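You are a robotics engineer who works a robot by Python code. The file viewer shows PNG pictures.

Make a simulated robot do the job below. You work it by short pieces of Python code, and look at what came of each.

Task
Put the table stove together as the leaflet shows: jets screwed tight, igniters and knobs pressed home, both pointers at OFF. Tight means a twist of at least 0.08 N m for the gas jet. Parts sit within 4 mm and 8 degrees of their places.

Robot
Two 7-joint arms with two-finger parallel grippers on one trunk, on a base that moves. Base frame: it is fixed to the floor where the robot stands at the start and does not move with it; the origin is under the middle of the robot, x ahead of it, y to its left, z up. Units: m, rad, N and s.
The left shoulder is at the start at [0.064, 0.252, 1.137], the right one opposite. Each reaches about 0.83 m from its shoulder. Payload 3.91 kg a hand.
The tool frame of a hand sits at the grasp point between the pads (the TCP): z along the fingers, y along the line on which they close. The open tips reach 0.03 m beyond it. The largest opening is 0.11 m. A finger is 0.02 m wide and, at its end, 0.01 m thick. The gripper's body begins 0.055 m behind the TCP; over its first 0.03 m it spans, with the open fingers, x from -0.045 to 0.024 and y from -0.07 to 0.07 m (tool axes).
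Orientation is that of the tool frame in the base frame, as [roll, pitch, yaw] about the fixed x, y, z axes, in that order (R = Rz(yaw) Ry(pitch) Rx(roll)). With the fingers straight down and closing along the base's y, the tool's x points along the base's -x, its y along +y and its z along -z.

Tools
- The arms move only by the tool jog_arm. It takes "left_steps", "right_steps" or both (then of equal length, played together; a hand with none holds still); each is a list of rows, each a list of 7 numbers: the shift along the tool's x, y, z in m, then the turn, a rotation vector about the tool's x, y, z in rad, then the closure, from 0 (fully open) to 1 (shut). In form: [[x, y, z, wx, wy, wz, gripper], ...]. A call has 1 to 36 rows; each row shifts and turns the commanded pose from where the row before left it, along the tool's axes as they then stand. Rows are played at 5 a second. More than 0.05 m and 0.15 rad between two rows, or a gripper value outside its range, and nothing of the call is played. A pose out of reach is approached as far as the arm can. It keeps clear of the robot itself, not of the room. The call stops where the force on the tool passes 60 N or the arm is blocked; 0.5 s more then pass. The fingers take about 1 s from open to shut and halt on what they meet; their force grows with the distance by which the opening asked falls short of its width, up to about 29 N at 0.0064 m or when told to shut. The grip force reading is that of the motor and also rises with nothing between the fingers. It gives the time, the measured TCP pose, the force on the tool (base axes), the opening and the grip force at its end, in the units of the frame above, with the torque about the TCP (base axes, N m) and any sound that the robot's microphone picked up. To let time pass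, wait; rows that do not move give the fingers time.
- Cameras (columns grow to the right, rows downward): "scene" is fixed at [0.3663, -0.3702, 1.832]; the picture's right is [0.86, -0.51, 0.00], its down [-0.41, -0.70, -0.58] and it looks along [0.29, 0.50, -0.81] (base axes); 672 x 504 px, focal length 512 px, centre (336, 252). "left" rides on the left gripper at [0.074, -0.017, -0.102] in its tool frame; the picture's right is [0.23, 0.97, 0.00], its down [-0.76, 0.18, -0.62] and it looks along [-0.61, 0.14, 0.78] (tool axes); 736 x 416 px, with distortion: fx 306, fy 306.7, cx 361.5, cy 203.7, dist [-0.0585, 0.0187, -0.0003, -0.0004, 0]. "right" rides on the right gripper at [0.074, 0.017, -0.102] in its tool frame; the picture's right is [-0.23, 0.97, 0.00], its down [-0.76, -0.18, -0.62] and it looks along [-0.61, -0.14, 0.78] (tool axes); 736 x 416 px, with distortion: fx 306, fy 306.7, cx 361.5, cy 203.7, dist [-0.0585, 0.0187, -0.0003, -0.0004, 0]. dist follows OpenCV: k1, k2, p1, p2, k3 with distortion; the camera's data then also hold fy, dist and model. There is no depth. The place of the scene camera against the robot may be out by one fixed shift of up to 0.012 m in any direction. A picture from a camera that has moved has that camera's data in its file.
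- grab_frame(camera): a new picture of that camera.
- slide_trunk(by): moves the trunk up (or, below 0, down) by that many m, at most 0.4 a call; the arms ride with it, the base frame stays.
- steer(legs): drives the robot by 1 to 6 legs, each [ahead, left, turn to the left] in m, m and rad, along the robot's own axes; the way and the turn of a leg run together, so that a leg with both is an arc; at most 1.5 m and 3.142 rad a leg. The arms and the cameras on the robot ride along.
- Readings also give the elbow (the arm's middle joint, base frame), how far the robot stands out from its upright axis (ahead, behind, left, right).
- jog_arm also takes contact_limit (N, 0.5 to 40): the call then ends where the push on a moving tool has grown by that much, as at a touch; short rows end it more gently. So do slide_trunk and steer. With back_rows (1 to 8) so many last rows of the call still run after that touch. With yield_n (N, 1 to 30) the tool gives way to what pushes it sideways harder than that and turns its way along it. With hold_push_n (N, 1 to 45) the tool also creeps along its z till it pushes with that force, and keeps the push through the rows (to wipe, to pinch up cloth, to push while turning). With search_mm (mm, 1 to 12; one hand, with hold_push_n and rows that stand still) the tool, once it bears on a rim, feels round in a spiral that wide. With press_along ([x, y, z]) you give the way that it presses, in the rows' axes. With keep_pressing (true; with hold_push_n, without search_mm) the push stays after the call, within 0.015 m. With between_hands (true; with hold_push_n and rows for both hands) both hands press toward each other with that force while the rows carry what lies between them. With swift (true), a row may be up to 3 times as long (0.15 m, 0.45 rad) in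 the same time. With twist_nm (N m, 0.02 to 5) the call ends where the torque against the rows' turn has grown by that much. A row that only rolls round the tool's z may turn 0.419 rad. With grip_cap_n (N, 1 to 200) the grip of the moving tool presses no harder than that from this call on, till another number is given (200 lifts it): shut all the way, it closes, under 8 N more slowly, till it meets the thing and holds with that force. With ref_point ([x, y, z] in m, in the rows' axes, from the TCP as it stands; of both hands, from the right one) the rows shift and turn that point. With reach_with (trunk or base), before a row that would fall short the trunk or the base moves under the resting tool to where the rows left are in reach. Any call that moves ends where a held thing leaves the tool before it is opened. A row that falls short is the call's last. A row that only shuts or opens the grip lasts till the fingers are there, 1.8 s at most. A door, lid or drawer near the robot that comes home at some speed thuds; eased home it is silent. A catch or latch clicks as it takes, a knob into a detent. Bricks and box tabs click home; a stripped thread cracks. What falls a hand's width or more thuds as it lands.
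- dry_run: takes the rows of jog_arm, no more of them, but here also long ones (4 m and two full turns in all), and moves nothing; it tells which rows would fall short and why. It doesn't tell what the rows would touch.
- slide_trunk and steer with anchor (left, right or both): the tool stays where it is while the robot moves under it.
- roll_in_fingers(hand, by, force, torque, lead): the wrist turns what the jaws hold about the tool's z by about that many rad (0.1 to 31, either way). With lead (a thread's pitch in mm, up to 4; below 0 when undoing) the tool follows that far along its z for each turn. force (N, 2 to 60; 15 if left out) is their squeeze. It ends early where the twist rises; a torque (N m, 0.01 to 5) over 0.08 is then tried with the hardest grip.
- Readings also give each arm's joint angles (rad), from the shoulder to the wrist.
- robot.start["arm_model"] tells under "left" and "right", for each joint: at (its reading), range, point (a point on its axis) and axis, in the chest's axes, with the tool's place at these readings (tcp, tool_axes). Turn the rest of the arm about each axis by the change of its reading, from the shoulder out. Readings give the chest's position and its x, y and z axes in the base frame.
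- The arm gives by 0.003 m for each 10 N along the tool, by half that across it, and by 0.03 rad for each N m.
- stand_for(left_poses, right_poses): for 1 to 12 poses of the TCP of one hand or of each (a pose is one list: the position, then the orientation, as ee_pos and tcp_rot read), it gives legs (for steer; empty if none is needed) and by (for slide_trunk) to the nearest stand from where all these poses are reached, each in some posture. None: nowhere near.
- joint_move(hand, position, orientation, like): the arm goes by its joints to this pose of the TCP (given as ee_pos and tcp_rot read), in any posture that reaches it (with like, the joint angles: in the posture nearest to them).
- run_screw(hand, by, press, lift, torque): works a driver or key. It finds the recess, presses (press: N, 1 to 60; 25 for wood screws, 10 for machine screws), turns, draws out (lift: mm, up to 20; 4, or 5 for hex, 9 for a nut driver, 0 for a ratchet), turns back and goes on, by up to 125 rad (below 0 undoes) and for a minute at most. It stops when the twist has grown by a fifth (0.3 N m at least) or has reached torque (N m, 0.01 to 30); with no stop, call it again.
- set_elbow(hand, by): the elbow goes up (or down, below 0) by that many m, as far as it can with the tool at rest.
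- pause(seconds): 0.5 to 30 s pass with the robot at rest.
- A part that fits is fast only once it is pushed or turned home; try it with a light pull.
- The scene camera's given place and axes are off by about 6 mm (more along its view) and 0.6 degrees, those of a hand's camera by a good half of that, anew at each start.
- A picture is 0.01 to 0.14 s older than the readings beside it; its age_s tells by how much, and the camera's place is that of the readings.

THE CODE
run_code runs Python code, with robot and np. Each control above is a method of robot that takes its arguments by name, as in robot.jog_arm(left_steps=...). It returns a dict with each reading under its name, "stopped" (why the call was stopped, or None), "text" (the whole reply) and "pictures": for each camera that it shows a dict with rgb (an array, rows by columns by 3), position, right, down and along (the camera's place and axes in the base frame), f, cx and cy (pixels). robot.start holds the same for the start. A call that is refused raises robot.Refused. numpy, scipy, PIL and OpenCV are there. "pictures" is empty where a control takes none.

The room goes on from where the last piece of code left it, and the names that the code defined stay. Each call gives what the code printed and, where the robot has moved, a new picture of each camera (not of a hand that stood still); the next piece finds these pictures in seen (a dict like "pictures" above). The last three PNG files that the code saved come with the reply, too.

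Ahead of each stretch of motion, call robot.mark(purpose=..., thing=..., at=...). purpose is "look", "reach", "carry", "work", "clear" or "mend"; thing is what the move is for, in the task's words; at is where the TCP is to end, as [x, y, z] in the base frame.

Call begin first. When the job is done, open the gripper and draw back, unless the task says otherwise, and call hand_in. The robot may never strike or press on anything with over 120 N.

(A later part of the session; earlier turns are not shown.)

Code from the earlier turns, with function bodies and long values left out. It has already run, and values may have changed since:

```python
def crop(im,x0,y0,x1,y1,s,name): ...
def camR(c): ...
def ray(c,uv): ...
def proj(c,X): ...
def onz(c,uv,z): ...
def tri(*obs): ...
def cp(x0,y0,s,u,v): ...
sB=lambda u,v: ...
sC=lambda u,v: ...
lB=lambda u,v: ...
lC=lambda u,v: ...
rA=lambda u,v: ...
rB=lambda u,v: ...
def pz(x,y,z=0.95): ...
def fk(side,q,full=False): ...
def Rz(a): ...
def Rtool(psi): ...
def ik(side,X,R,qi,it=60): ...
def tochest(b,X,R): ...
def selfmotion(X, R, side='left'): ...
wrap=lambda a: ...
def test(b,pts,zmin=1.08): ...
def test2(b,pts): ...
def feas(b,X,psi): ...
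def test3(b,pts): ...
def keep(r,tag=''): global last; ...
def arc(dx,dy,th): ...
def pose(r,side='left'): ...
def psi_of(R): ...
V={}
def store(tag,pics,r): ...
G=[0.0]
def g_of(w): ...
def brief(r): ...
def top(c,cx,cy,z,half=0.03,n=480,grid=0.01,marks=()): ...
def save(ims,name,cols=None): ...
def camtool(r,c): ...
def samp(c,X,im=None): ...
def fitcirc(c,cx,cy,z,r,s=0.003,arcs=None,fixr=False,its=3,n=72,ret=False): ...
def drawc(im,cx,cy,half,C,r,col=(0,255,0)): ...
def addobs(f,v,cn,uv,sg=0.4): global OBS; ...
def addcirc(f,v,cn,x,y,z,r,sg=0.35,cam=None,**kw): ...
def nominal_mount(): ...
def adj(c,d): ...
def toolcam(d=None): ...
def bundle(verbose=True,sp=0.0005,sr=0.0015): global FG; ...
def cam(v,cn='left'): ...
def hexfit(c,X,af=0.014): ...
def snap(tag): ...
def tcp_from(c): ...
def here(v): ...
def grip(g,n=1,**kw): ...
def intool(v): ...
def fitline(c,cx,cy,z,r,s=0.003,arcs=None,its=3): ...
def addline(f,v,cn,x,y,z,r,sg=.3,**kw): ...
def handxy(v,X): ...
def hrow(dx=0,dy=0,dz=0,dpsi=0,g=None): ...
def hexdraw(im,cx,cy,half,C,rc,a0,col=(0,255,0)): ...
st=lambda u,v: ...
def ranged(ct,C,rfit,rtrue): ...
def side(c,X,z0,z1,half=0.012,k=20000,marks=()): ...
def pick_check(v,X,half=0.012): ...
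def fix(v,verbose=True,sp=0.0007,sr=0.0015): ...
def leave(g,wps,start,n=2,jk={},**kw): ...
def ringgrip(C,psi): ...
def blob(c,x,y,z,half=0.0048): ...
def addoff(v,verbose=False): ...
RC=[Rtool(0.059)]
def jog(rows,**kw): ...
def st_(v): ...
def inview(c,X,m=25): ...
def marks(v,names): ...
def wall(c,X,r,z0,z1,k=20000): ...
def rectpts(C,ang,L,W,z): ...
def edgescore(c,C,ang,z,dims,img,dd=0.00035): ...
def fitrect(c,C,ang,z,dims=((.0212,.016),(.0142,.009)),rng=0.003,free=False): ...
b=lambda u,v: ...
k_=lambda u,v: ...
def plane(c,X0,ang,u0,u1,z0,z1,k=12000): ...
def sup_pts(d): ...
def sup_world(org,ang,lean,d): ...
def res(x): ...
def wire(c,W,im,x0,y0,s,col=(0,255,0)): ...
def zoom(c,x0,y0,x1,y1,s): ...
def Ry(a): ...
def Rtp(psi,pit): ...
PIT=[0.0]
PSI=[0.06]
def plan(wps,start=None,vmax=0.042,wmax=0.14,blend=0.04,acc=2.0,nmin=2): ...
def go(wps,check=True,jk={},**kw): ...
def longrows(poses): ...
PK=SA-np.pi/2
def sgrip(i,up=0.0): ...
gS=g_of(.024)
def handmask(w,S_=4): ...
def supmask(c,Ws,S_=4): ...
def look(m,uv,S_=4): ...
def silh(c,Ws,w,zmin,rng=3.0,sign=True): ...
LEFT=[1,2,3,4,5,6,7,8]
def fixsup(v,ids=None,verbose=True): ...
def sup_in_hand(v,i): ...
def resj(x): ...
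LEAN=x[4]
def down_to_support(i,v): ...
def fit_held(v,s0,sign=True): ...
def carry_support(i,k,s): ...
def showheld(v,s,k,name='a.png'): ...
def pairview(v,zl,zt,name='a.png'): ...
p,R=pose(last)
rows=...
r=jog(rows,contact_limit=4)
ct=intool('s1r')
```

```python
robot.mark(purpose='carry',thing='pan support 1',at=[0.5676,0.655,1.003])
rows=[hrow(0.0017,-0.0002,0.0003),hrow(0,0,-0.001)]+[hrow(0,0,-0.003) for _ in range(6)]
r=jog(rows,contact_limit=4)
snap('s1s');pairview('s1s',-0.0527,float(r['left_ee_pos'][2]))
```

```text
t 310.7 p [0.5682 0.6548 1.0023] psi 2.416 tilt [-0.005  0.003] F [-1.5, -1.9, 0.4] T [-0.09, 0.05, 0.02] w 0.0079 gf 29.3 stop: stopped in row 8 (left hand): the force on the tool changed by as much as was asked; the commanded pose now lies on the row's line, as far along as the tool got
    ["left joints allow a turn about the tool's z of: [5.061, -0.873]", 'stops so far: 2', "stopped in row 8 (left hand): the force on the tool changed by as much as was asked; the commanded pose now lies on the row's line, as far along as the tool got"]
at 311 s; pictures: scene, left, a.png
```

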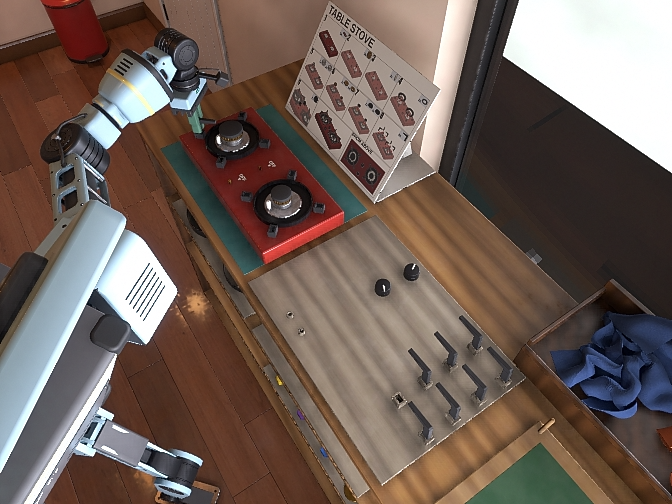

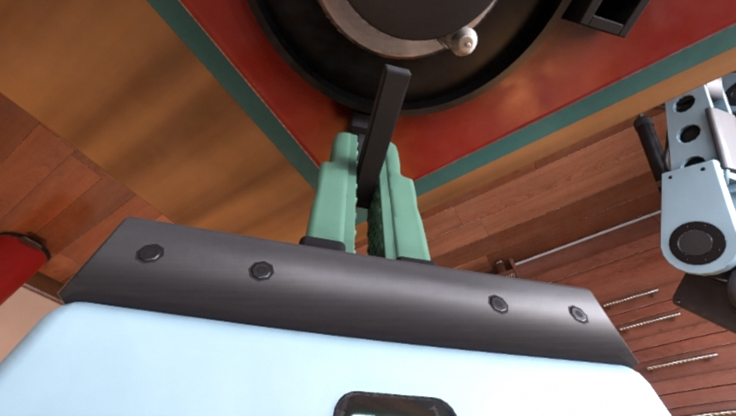

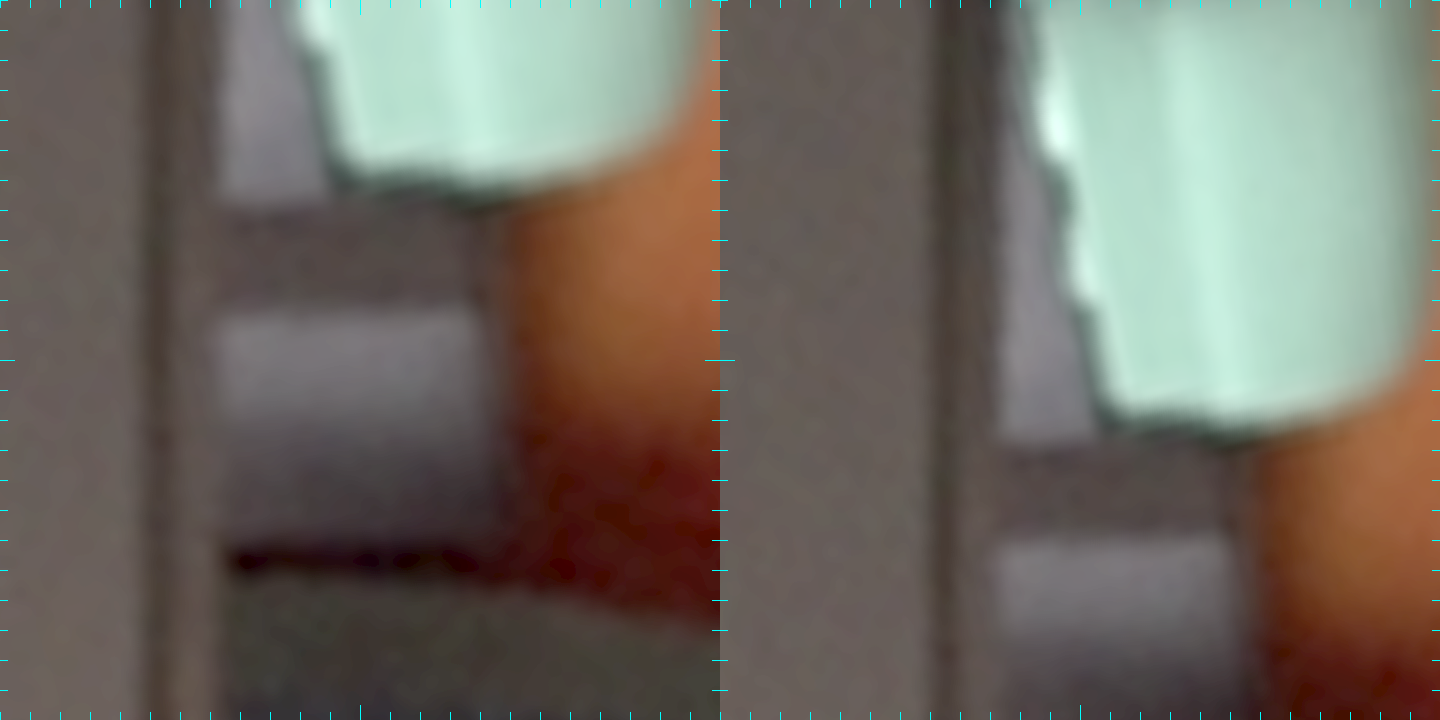

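```python
def to_support(i,via=None):
    p,R=pose(last)
    robot.mark(purpose='clear',thing='pan support',at=[float(p[0]),float(p[1]),1.06])
    r=jog([hrow(g=gS)])
    p,R=pose(last);A=sgrip(i,.085);B=sgrip(i,.042);psi=PSI[0]
    robot.mark(purpose='reach',thing='pan support',at=[float(t) for t in B])
    f=lambda t:psi+(PK-psi)*t
    big=abs(psi-PK)>3
    w=[((p[0],p[1],1.05),psi,None,0),((p[0]+.08*(A[0]-p[0]),p[1]+.08*(A[1]-p[1]),1.078),f(.08),None,0)]
    w+=[((A[0],A[1],max(A[2],1.062)),f(.97 if big else 1),None,-LEAN*.9),(B,PK,None,-LEAN)]
    r=go(w,start=(p,RC[0]),wmax=0.148,vmax=0.045,blend=0.025,acc=1.5)
    v='s%dh'%i;snap(v);fixsup(v)
    return r
print(sgrip(2,.085),sgrip(2,.042),sgrip(2))
p,R=pose(last);i=2;A=sgrip(i,.085);B=sgrip(i,.042);psi=PSI[0];f=lambda t:psi+(PK-psi)*t;big=True
w=[((p[0],p[1],1.05),psi,None,0),((p[0]+.08*(A[0]-p[0]),p[1]+.08*(A[1]-p[1]),1.078),f(.08),None,0)]
w+=[((A[0],A[1],max(A[2],1.062)),f(.97 if big else 1),None,-LEAN*.9),(B,PK,None,-LEAN)]
rows=plan(w,start=(p,RC[0]),wmax=0.148,vmax=0.045,blend=0.025,acc=1.5);print(len(rows))
print(robot.dry_run(left_steps=rows[:36])['text'])
```

```text
[ 0.6895 -0.1336  1.046 ] [ 0.6897 -0.137   1.0031] [ 0.6899 -0.1403  0.9612]
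30
every row is in reach
at 311 s; pictures: scene
```

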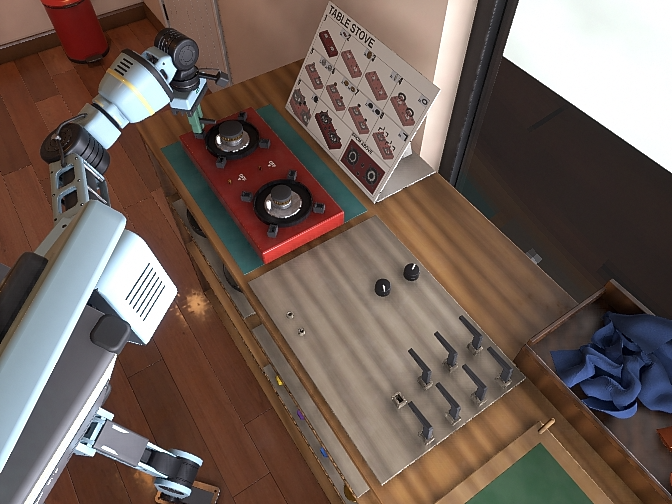

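```python
def to_support(i):
    p,R=pose(last)
    robot.mark(purpose='clear',thing='pan support',at=[float(p[0]),float(p[1]),1.056])
    r=jog([hrow(g=gS)])
    p,R=pose(last);A=sgrip(i,.085);B=sgrip(i,.042);psi=PSI[0]
    robot.mark(purpose='reach',thing='pan support',at=[float(t) for t in B])
    f=lambda t:psi+(PK-psi)*t
    big=abs(psi-PK)>3
    w=[((p[0],p[1],1.058),psi,None,0),((p[0]+.08*(A[0]-p[0]),p[1]+.08*(A[1]-p[1]),1.078),f(.08),None,0)]
    w+=[((A[0],A[1],max(A[2],1.062)),f(.97 if big else 1),None,-LEAN*.9),(B,PK,None,-LEAN)]
    r=go(w,start=(p,RC[0]),wmax=0.148,vmax=0.045,blend=0.025,acc=1.5)
    v='s%dh'%i;snap(v);fixsup(v)
    return r
r=to_support(2)
print(here('s2h')[0],sup_in_hand('s2h',2))
```

```text
t 311.3 p [0.5689 0.6553 1.0028] psi 2.416 tilt [ 0.002 -0.005] F [0.2, 0.8, 0.1] T [-0.02, 0.0, -0.01] w 0.0238 gf 0.1 stop: None
    ["left joints allow a turn about the tool's z of: [5.061, -0.873]", 'stops so far: 2']
t 317.7 p [ 0.6861 -0.1372  1.0029] psi -1.513 tilt [-0.075 -0.003] F [-0.1, 0.8, 0.7] T [0.0, 0.03, 0.02] w 0.0238 gf 0.0 stop: None
    ["left joints allow a turn about the tool's z of: [2.793, -3.142]", 'stops so far: 2']
fixsup s2h 179 [ 0.0002  0.0002  0.0007 -0.002   0.0009  0.0016 -0.1747] rms 0.45 tcp [ 0.6871 -0.1374  1.0032]
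[ 0.6871 -0.1374  1.0032] (array([ 0.0001,  0.0027, -0.0951]), 'up', array([-0.0035, -0.0007,  1.    ]), 'arm', array([-1.    , -0.0006, -0.0035]))
at 318 s; pictures: scene, left
```

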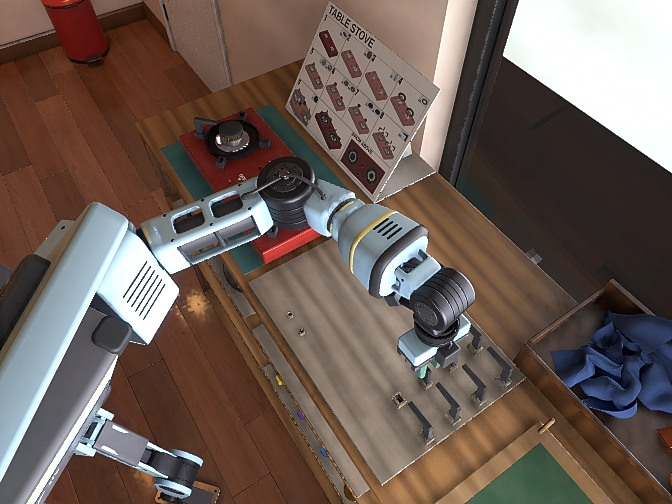

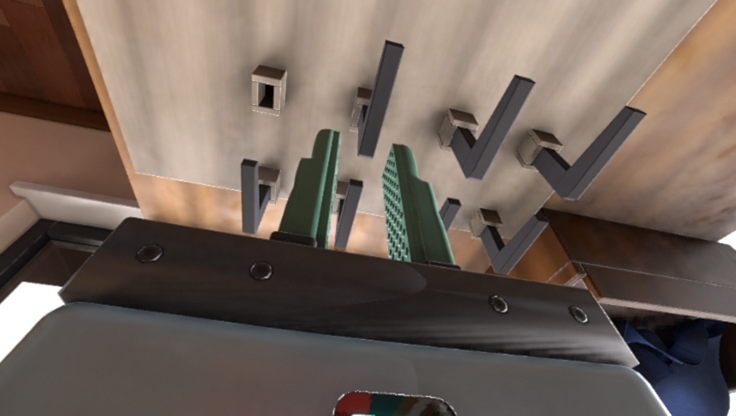

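```python
r,s=down_to_support(2,'s2h')
```

```text
t 319.2 p [ 0.6899 -0.1411  0.959 ] psi -1.512 tilt [-0.074 -0.002] F [-0.2, 0.0, -0.2] T [0.0, -0.01, -0.01] w 0.0238 gf 0.0 stop: None
    ["left joints allow a turn about the tool's z of: [2.793, -3.142]", 'stops so far: 2']
fixsup s2g 140 [ 0.0002  0.0002 -0.0004 -0.0001 -0.0003  0.0008 -0.0299] rms 0.40 tcp [ 0.6904 -0.1404  0.9606]
(array([ 0.0002, -0.0004, -0.0523]), 'up', array([-0.0047, -0.0018,  1.    ]), 'arm', array([-1.    , -0.0005, -0.0047]))
at 319 s; pictures: scene, left
```

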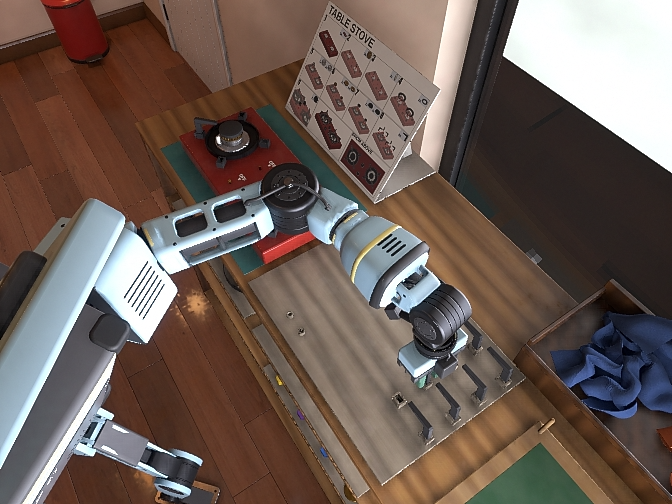

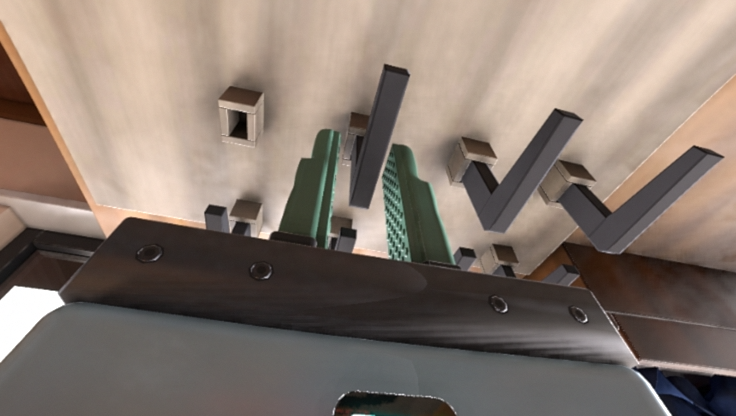

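```python
r,s=carry_support(2,'LFL',s)
showheld('s2p',s,'LFL','b.png')
pairview('s2p',-0.0527,float(r['left_ee_pos'][2]))
```

```text
t 319.9 p [ 0.69   -0.1409  0.9589] psi -1.512 tilt [-0.074 -0.002] F [0.8, -0.1, 0.8] T [-0.01, 0.01, 0.02] w 0.0078 gf 28.9 stop: None
    ["left joints allow a turn about the tool's z of: [2.793, -3.142]", 'stops so far: 2']
fixsup s2c 117 [ 0.0002  0.0002 -0.0004  0.0002 -0.0002  0.0009 -0.0688] rms 0.39 tcp [ 0.6905 -0.1402  0.9604]
(array([ 0.0004, -0.0005, -0.0522]), 'up', array([-0.0044, -0.0014,  1.    ]), 'arm', array([-1.    , -0.0005, -0.0044]))
held s2c 15 [ 0.0001  0.0002 -0.0006  0.0111]
t 325.2 p [0.6881 0.6602 1.03  ] psi 0.842 tilt [ 0.003 -0.002] F [-0.1, 0.0, -0.9] T [-0.04, -0.01, -0.02] w 0.0078 gf 30.0 stop: None
    ["left joints allow a turn about the tool's z of: [3.316, -2.967]", 'stops so far: 2']
at 325 s; pictures: scene, left, b.png, a.png
```

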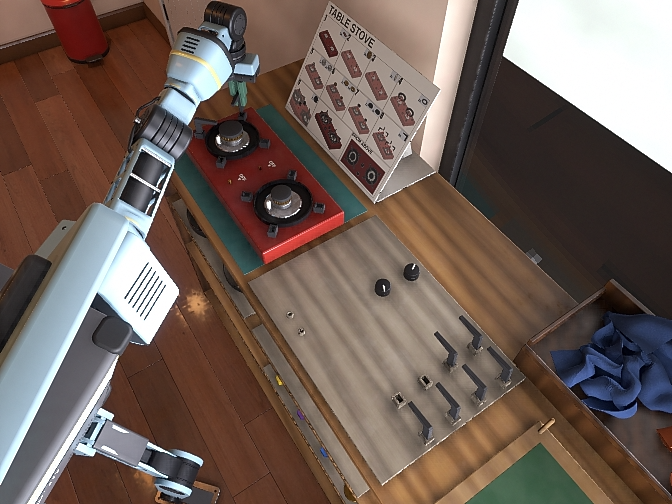

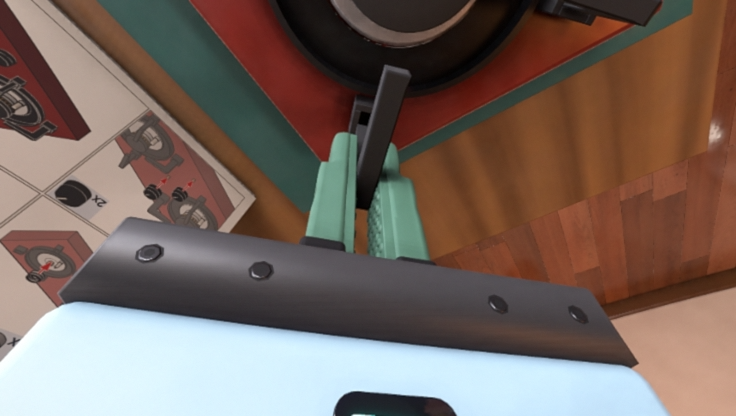

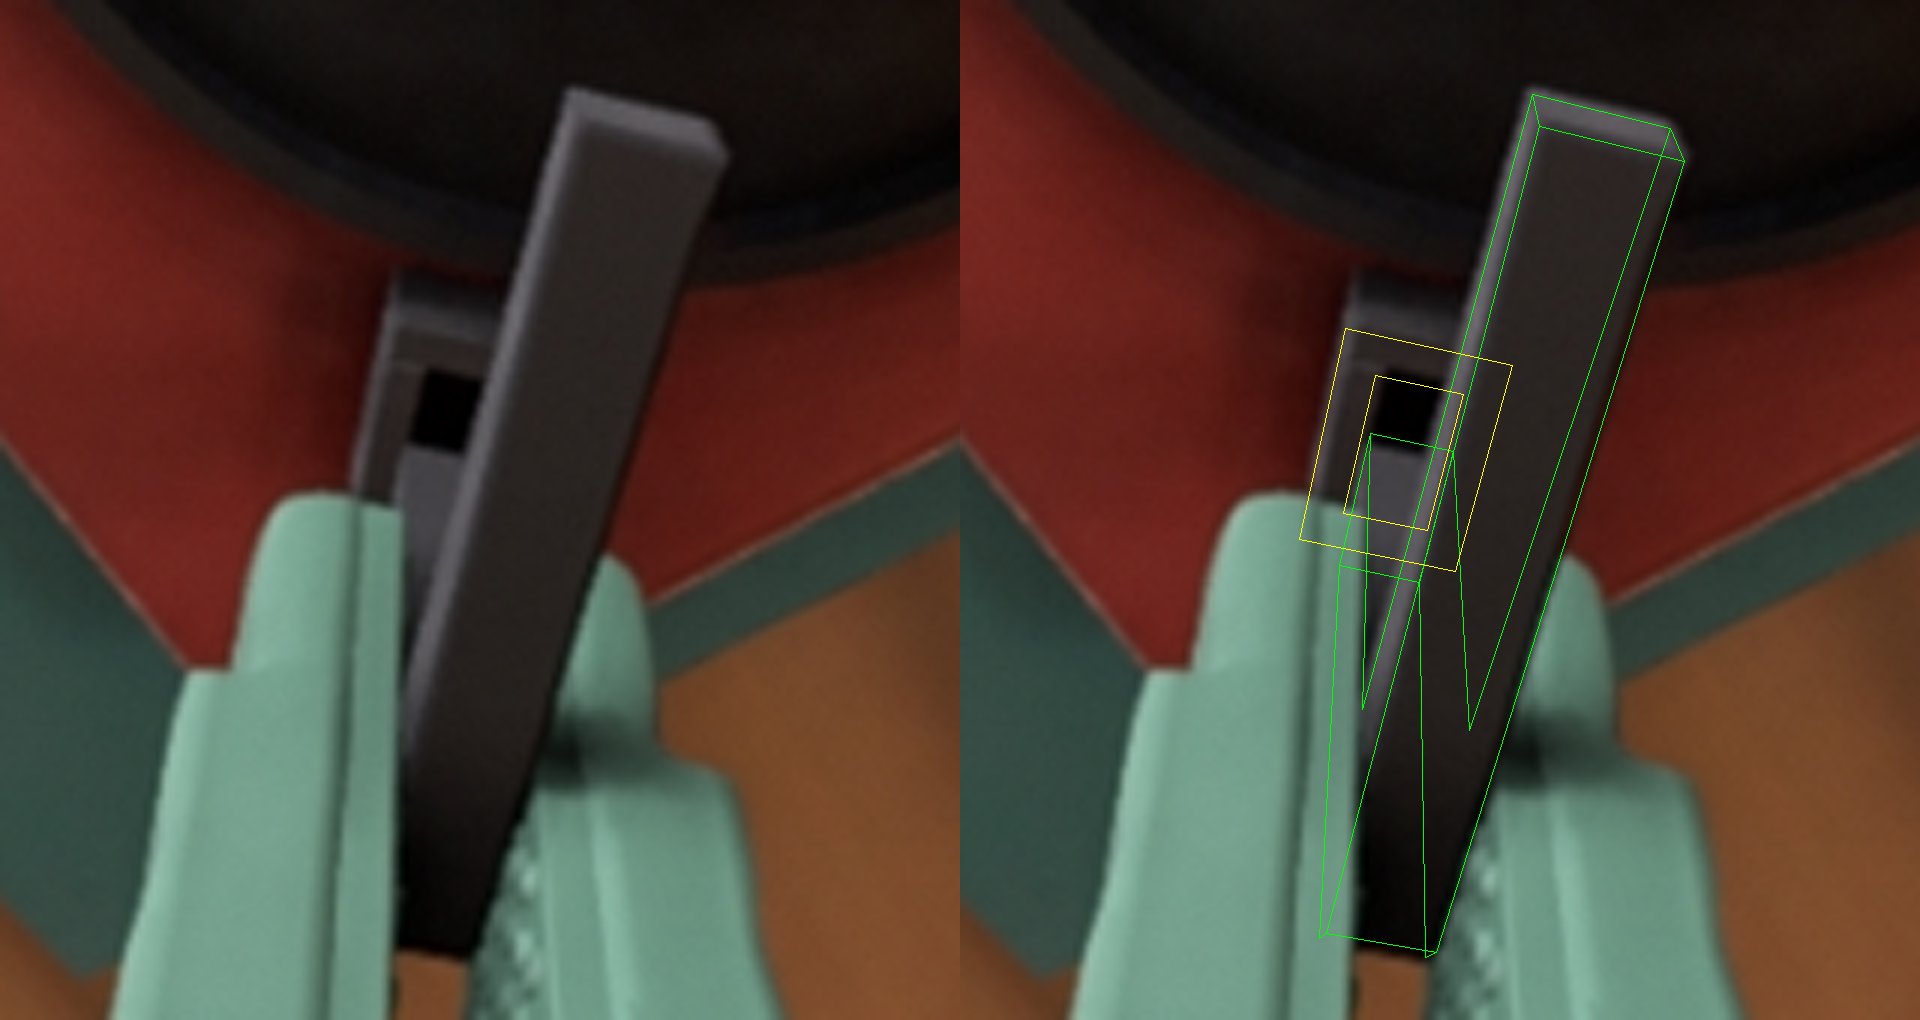

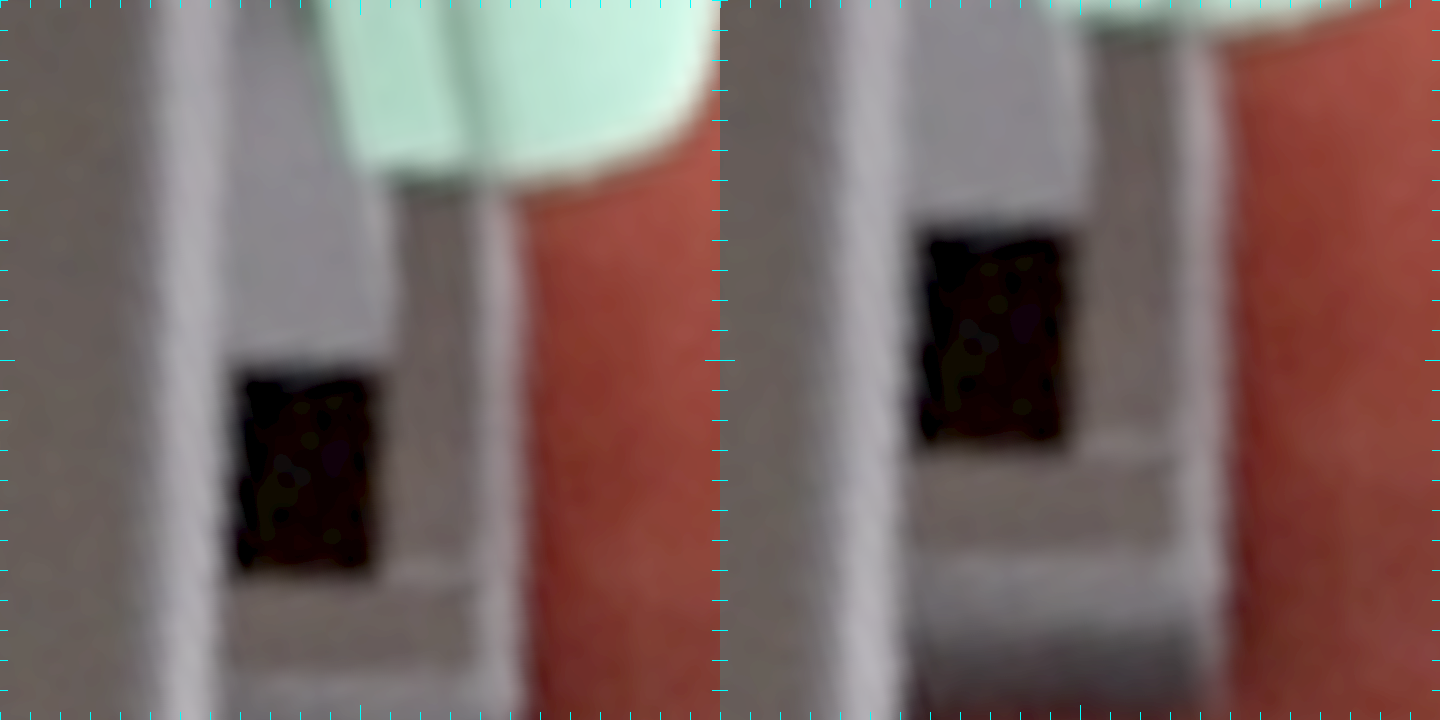

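```python
pairview('s1q',-0.0527,1.0215,'a.png')
print([k for k in V if k.startswith('s1')])
for k in ['s1p','s1q','s1r','s1s']:
    print(k,here(k)[0])
pairview('s1p',-0.0527,float(here('s1p')[0][2]),'b.png')
```

```text
['s1h', 's1g', 's1c', 's1p', 's1q', 's1r', 's1s']
s1p [0.5683 0.6537 1.0297]
s1q [0.5696 0.6528 1.021 ]
s1r [0.5702 0.6517 1.0191]
s1s [0.569  0.6543 1.0024]
at 325 s; pictures: a.png, b.png
```

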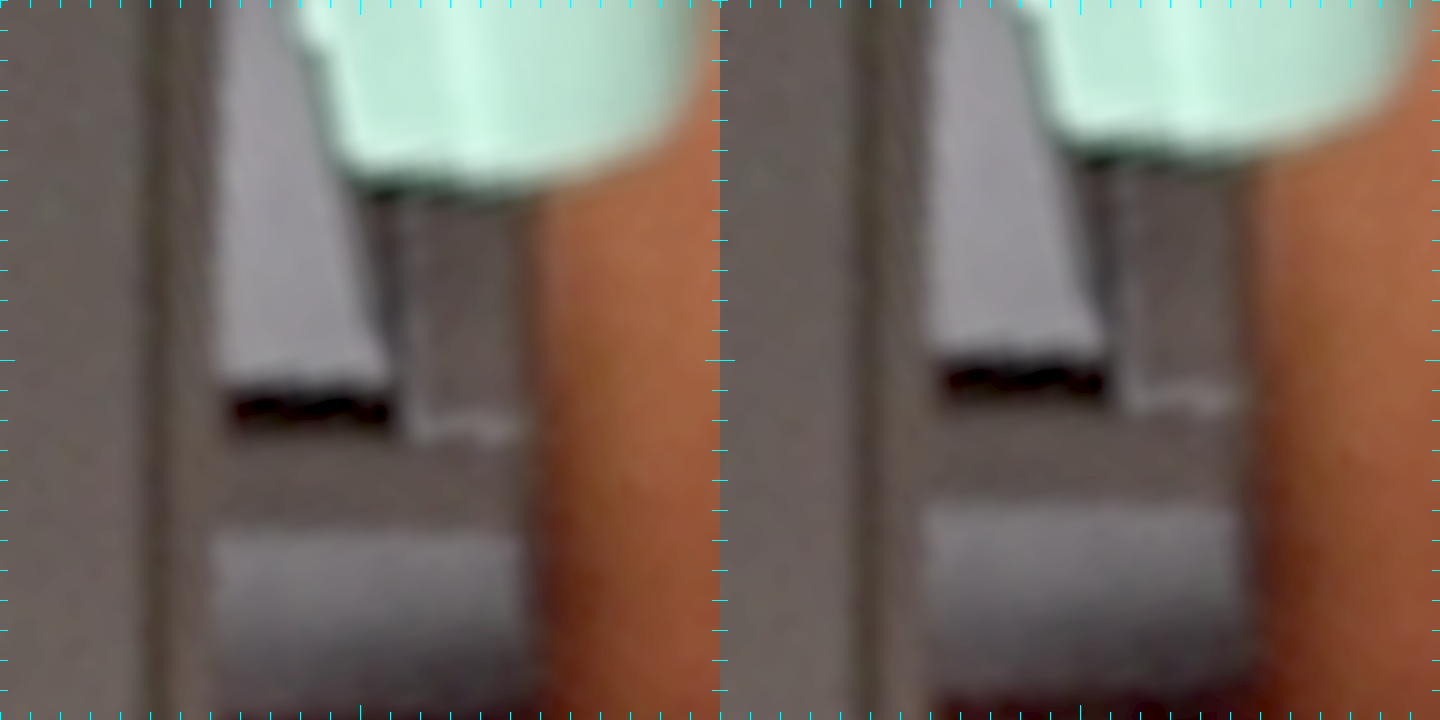

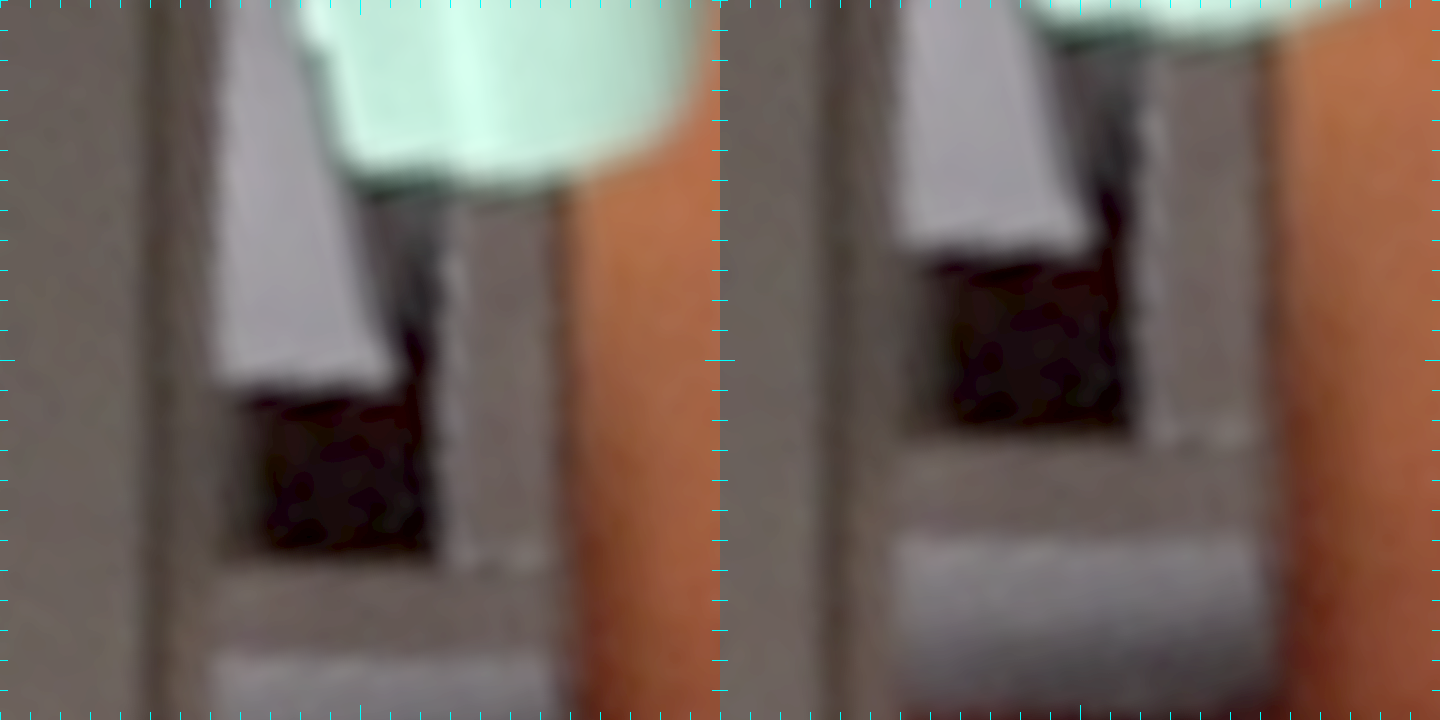

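```python
def insert(i,dx,dy,h=0.011,tag='r'):
    p,R=pose(last)
    robot.mark(purpose='carry',thing='pan support',at=[float(p[0]),float(p[1]),1.003])
    if h>0.004: rows=[hrow(dx*.6,dy*.6,-0.003),hrow(dx*.4,dy*.4,-0.003)];rem=h-0.006+0.0165+0.003
    else: rows=[hrow(dx,dy,0.0003),hrow(0,0,-0.001)];rem=h+0.0165+0.002
    n=int(np.ceil(rem/0.0035));rows+=[hrow(0,0,-rem/n) for _ in range(n)]
    r=jog(rows,contact_limit=4)
    v='s%d%s'%(i,tag);snap(v);print(here(v)[0])
    z=float(r['left_ee_pos'][2])
    pairview(v,-0.0527,z)
    return r
r=insert(2,-0.0016,0.0015)
```

```text
t 327.7 p [0.6855 0.6608 1.0017] psi 0.842 tilt [ 0.002 -0.004] F [2.3, -1.3, -0.4] T [-0.02, -0.09, 0.01] w 0.0078 gf 29.3 stop: stopped in row 9 (left hand): the force on the tool changed by as much as was asked; the commanded pose now lies on the row's line, as far along as the tool got
    ["left joints allow a turn about the tool's z of: [3.316, -2.793]", 'stops so far: 2', "stopped in row 9 (left hand): the force on the tool changed by as much as was asked; the commanded pose now lies on the row's line, as far along as the tool got"]
[0.6858 0.6599 1.0022]
at 328 s; pictures: scene, left, a.png
```

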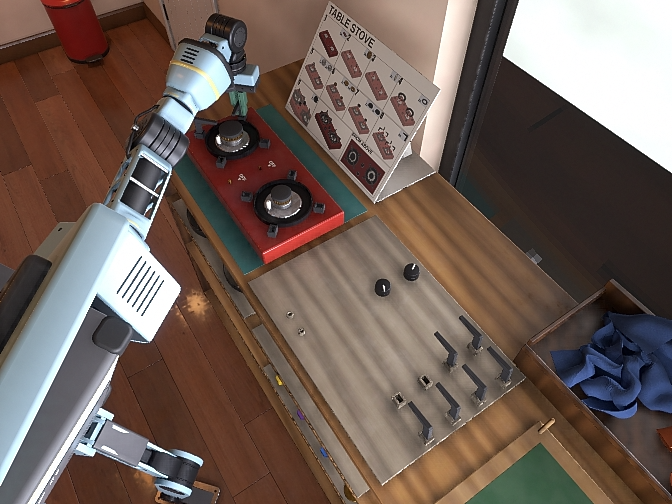

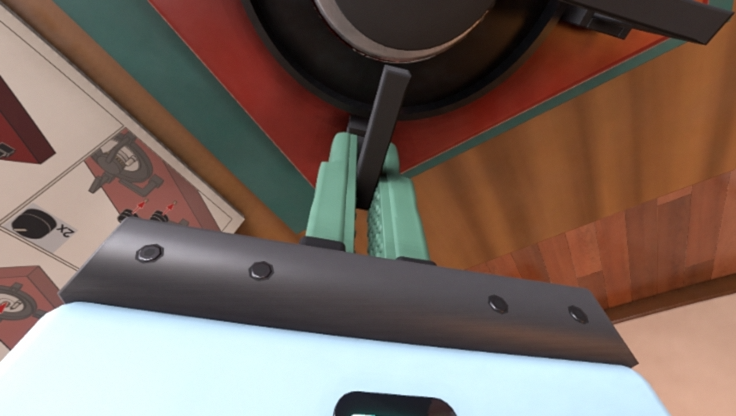

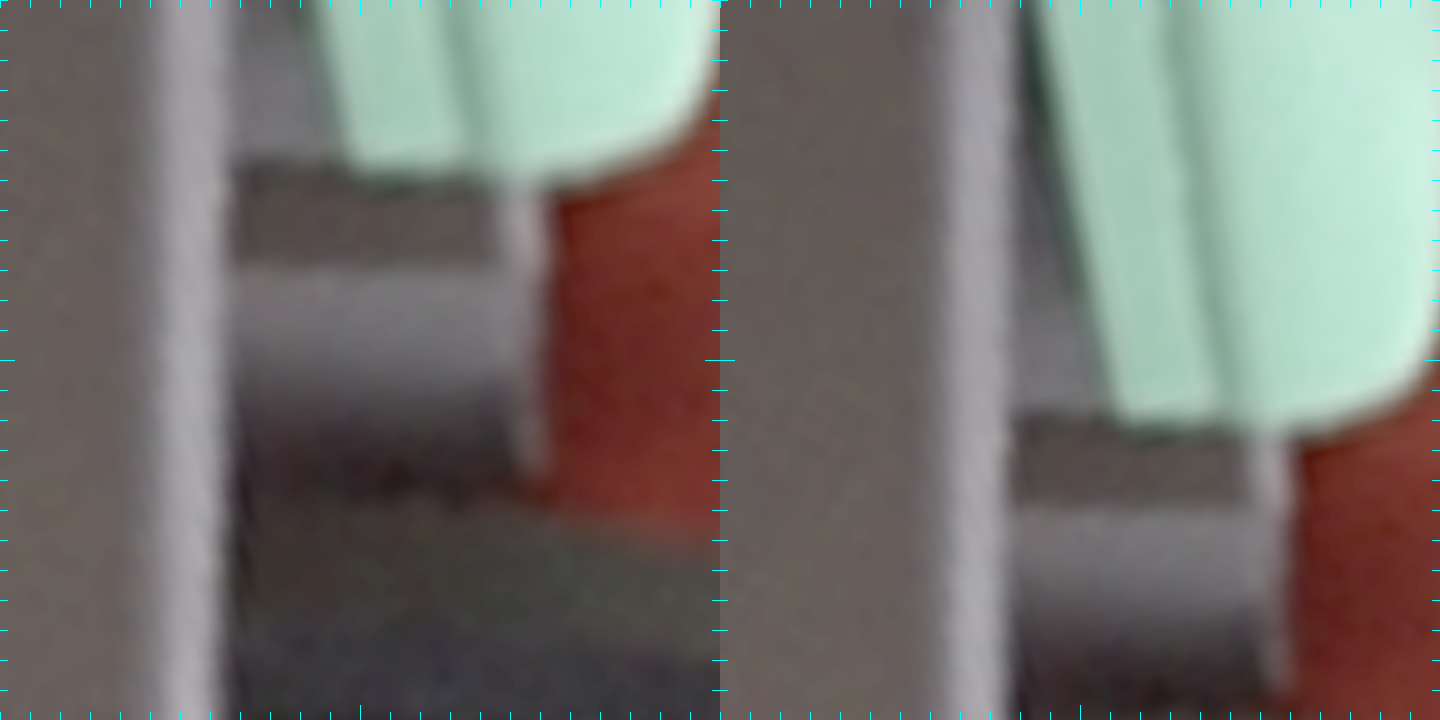

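```python
r=to_support(3)
print(here('s3h')[0],sup_in_hand('s3h',3))
```

```text
t 328.4 p [0.6829 0.662  1.0014] psi 0.842 tilt [ 0.002 -0.004] F [0.5, -0.6, 1.1] T [-0.02, -0.01, 0.02] w 0.0239 gf 0.1 stop: None
    ["left joints allow a turn about the tool's z of: [3.316, -2.793]", 'stops so far: 2']
t 333.3 p [ 0.7512 -0.1344  1.0027] psi -1.510 tilt [-0.08  -0.004] F [0.8, 0.2, 0.3] T [-0.02, -0.02, -0.03] w 0.0239 gf 0.1 stop: None
    ["left joints allow a turn about the tool's z of: [2.618, -3.316]", 'stops so far: 2']
fixsup s3h 154 [-0.0012  0.0008 -0.0006  0.0006  0.      0.001  -0.0125] rms 0.40 tcp [ 0.7526 -0.1355  1.0042]
[ 0.7526 -0.1355  1.0042] (array([-0.0024, -0.0011, -0.0959]), 'up', array([0.001, 0.002, 1.   ]), 'arm', array([-1.   ,  0.001,  0.001]))
at 333 s; pictures: scene, left
```

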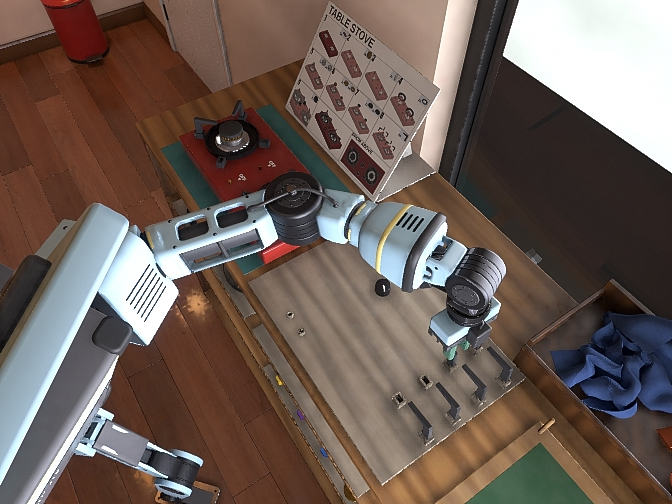

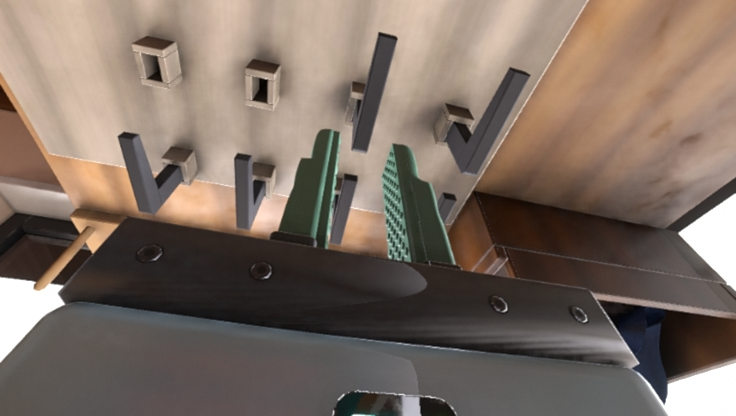

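```python
r,s=down_to_support(3,'s3h')
```

```text
t 334.7 p [ 0.7514 -0.1364  0.9601] psi -1.510 tilt [-0.08  -0.004] F [-0.2, 0.5, 0.6] T [0.02, 0.0, 0.0] w 0.0239 gf 0.1 stop: None
    ["left joints allow a turn about the tool's z of: [2.618, -3.491]", 'stops so far: 2']
fixsup s3g 113 [-0.      0.0003  0.      0.0004  0.0022 -0.0004  0.1064] rms 0.36 tcp [ 0.7523 -0.1364  0.9613]
(array([ 0.    , -0.0007, -0.0531]), 'up', array([0.0028, 0.0004, 1.    ]), 'arm', array([-1.    ,  0.0016,  0.0028]))
at 335 s; pictures: scene, left
```

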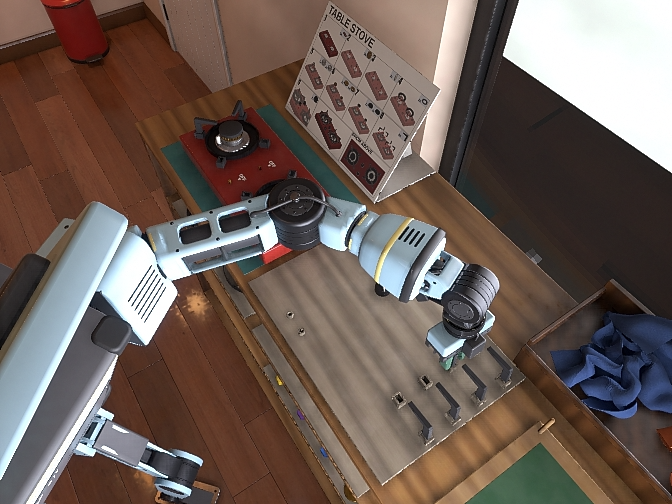

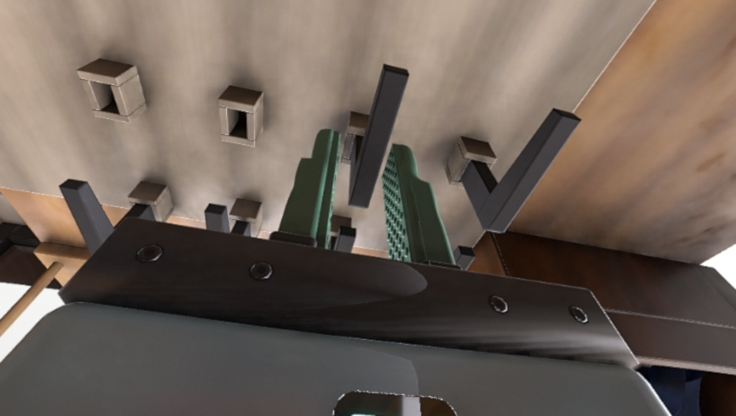

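```python
r,s=carry_support(3,'LFR',s)
print(here('s3p')[0])
pairview('s3p',-0.053,float(r['left_ee_pos'][2]))
```

```text
t 335.4 p [ 0.7508 -0.1359  0.9622] psi -1.510 tilt [-0.08  -0.005] F [0.0, 0.2, 0.4] T [-0.02, 0.01, 0.03] w 0.0075 gf 28.8 stop: None
    ["left joints allow a turn about the tool's z of: [2.618, -3.316]", 'stops so far: 2']
fixsup s3c 90 [ 0.0003  0.      0.0002  0.0006  0.0006 -0.0006  0.0213] rms 0.30 tcp [ 0.7511 -0.1367  0.9625]
(array([-0.0001,  0.0005, -0.0543]), 'up', array([0.0015, 0.001 , 1.    ]), 'arm', array([-1.    ,  0.0016,  0.0015]))
held s3c 16 [-0.0001 -0.     -0.0012  0.    ]
t 339.7 p [0.6948 0.5434 1.031 ] psi -0.728 tilt [-0.002 -0.003] F [-0.4, -0.5, -0.4] T [-0.03, 0.0, 0.01] w 0.0075 gf 28.5 stop: None
    ["left joints allow a turn about the tool's z of: [2.269, -3.665]", 'stops so far: 2']
[0.6965 0.5442 1.0316]
at 340 s; pictures: scene, left, a.png
```

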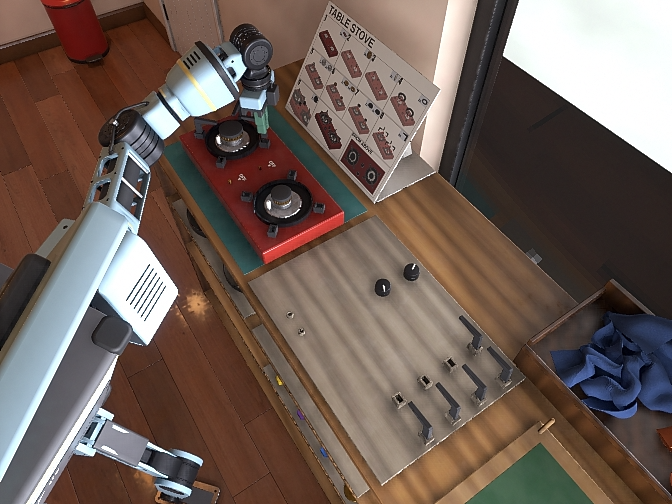

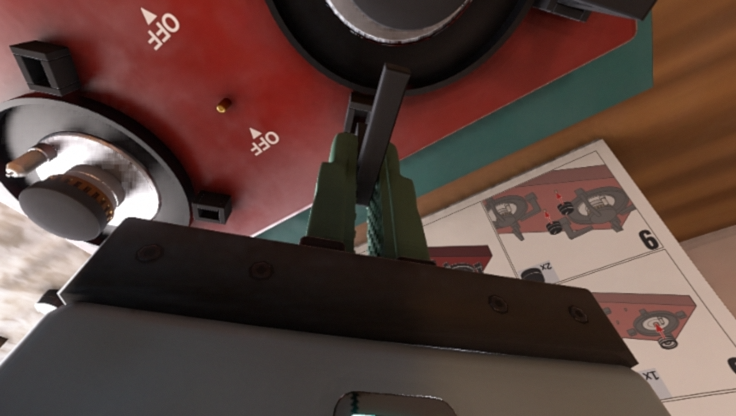

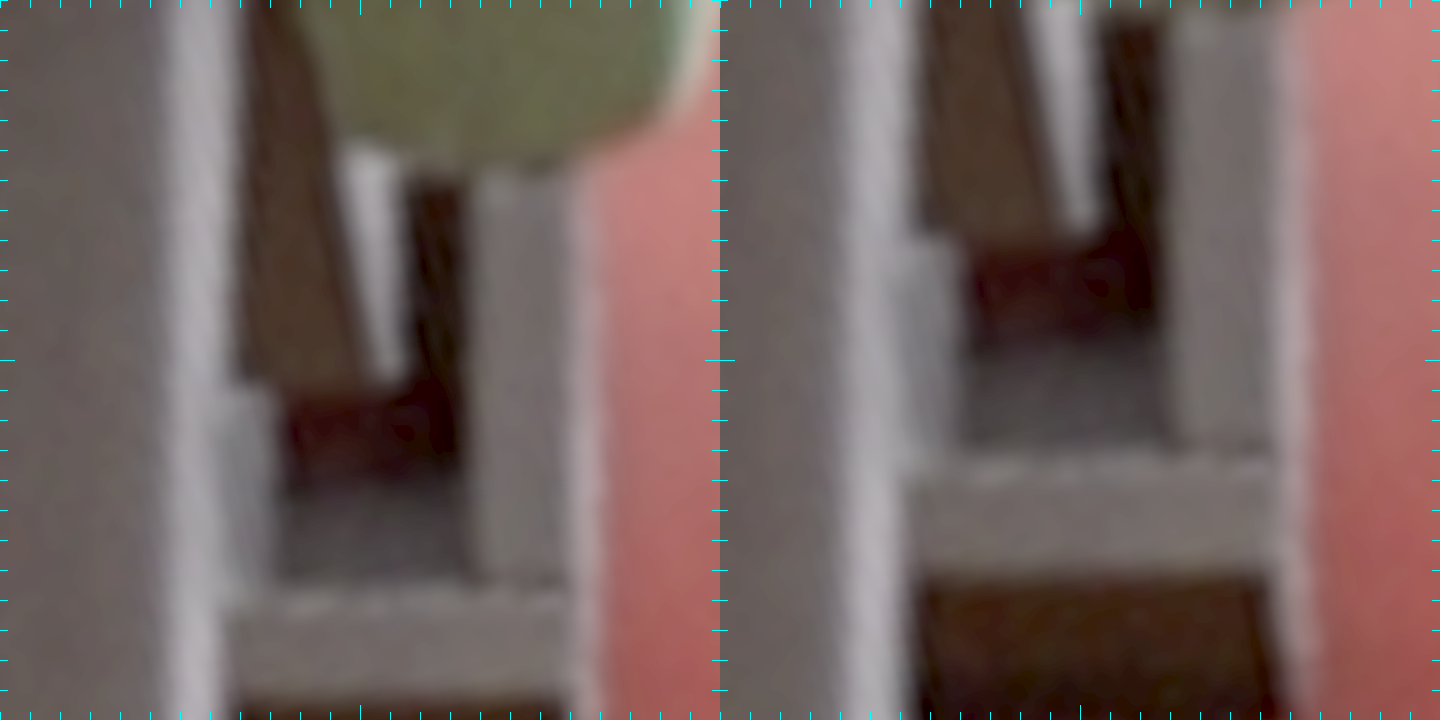

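```python
r=insert(3,-0.0007,-0.0008)
```

```text
t 341.3 p [0.6937 0.5417 1.0184] psi -0.728 tilt [-0.002 -0.003] F [-0.8, -1.0, -0.1] T [-0.02, -0.02, 0.0] w 0.0075 gf 28.9 stop: stopped in row 5 (left hand): the force on the tool changed by as much as was asked; the commanded pose now lies on the row's line, as far along as the tool got
    ["left joints allow a turn about the tool's z of: [2.269, -3.665]", 'stops so far: 2', "stopped in row 5 (left hand): the force on the tool changed by as much as was asked; the commanded pose now lies on the row's line, as far along as the tool got"]
[0.6941 0.543  1.0179]
at 341 s; pictures: scene, left, a.png
```

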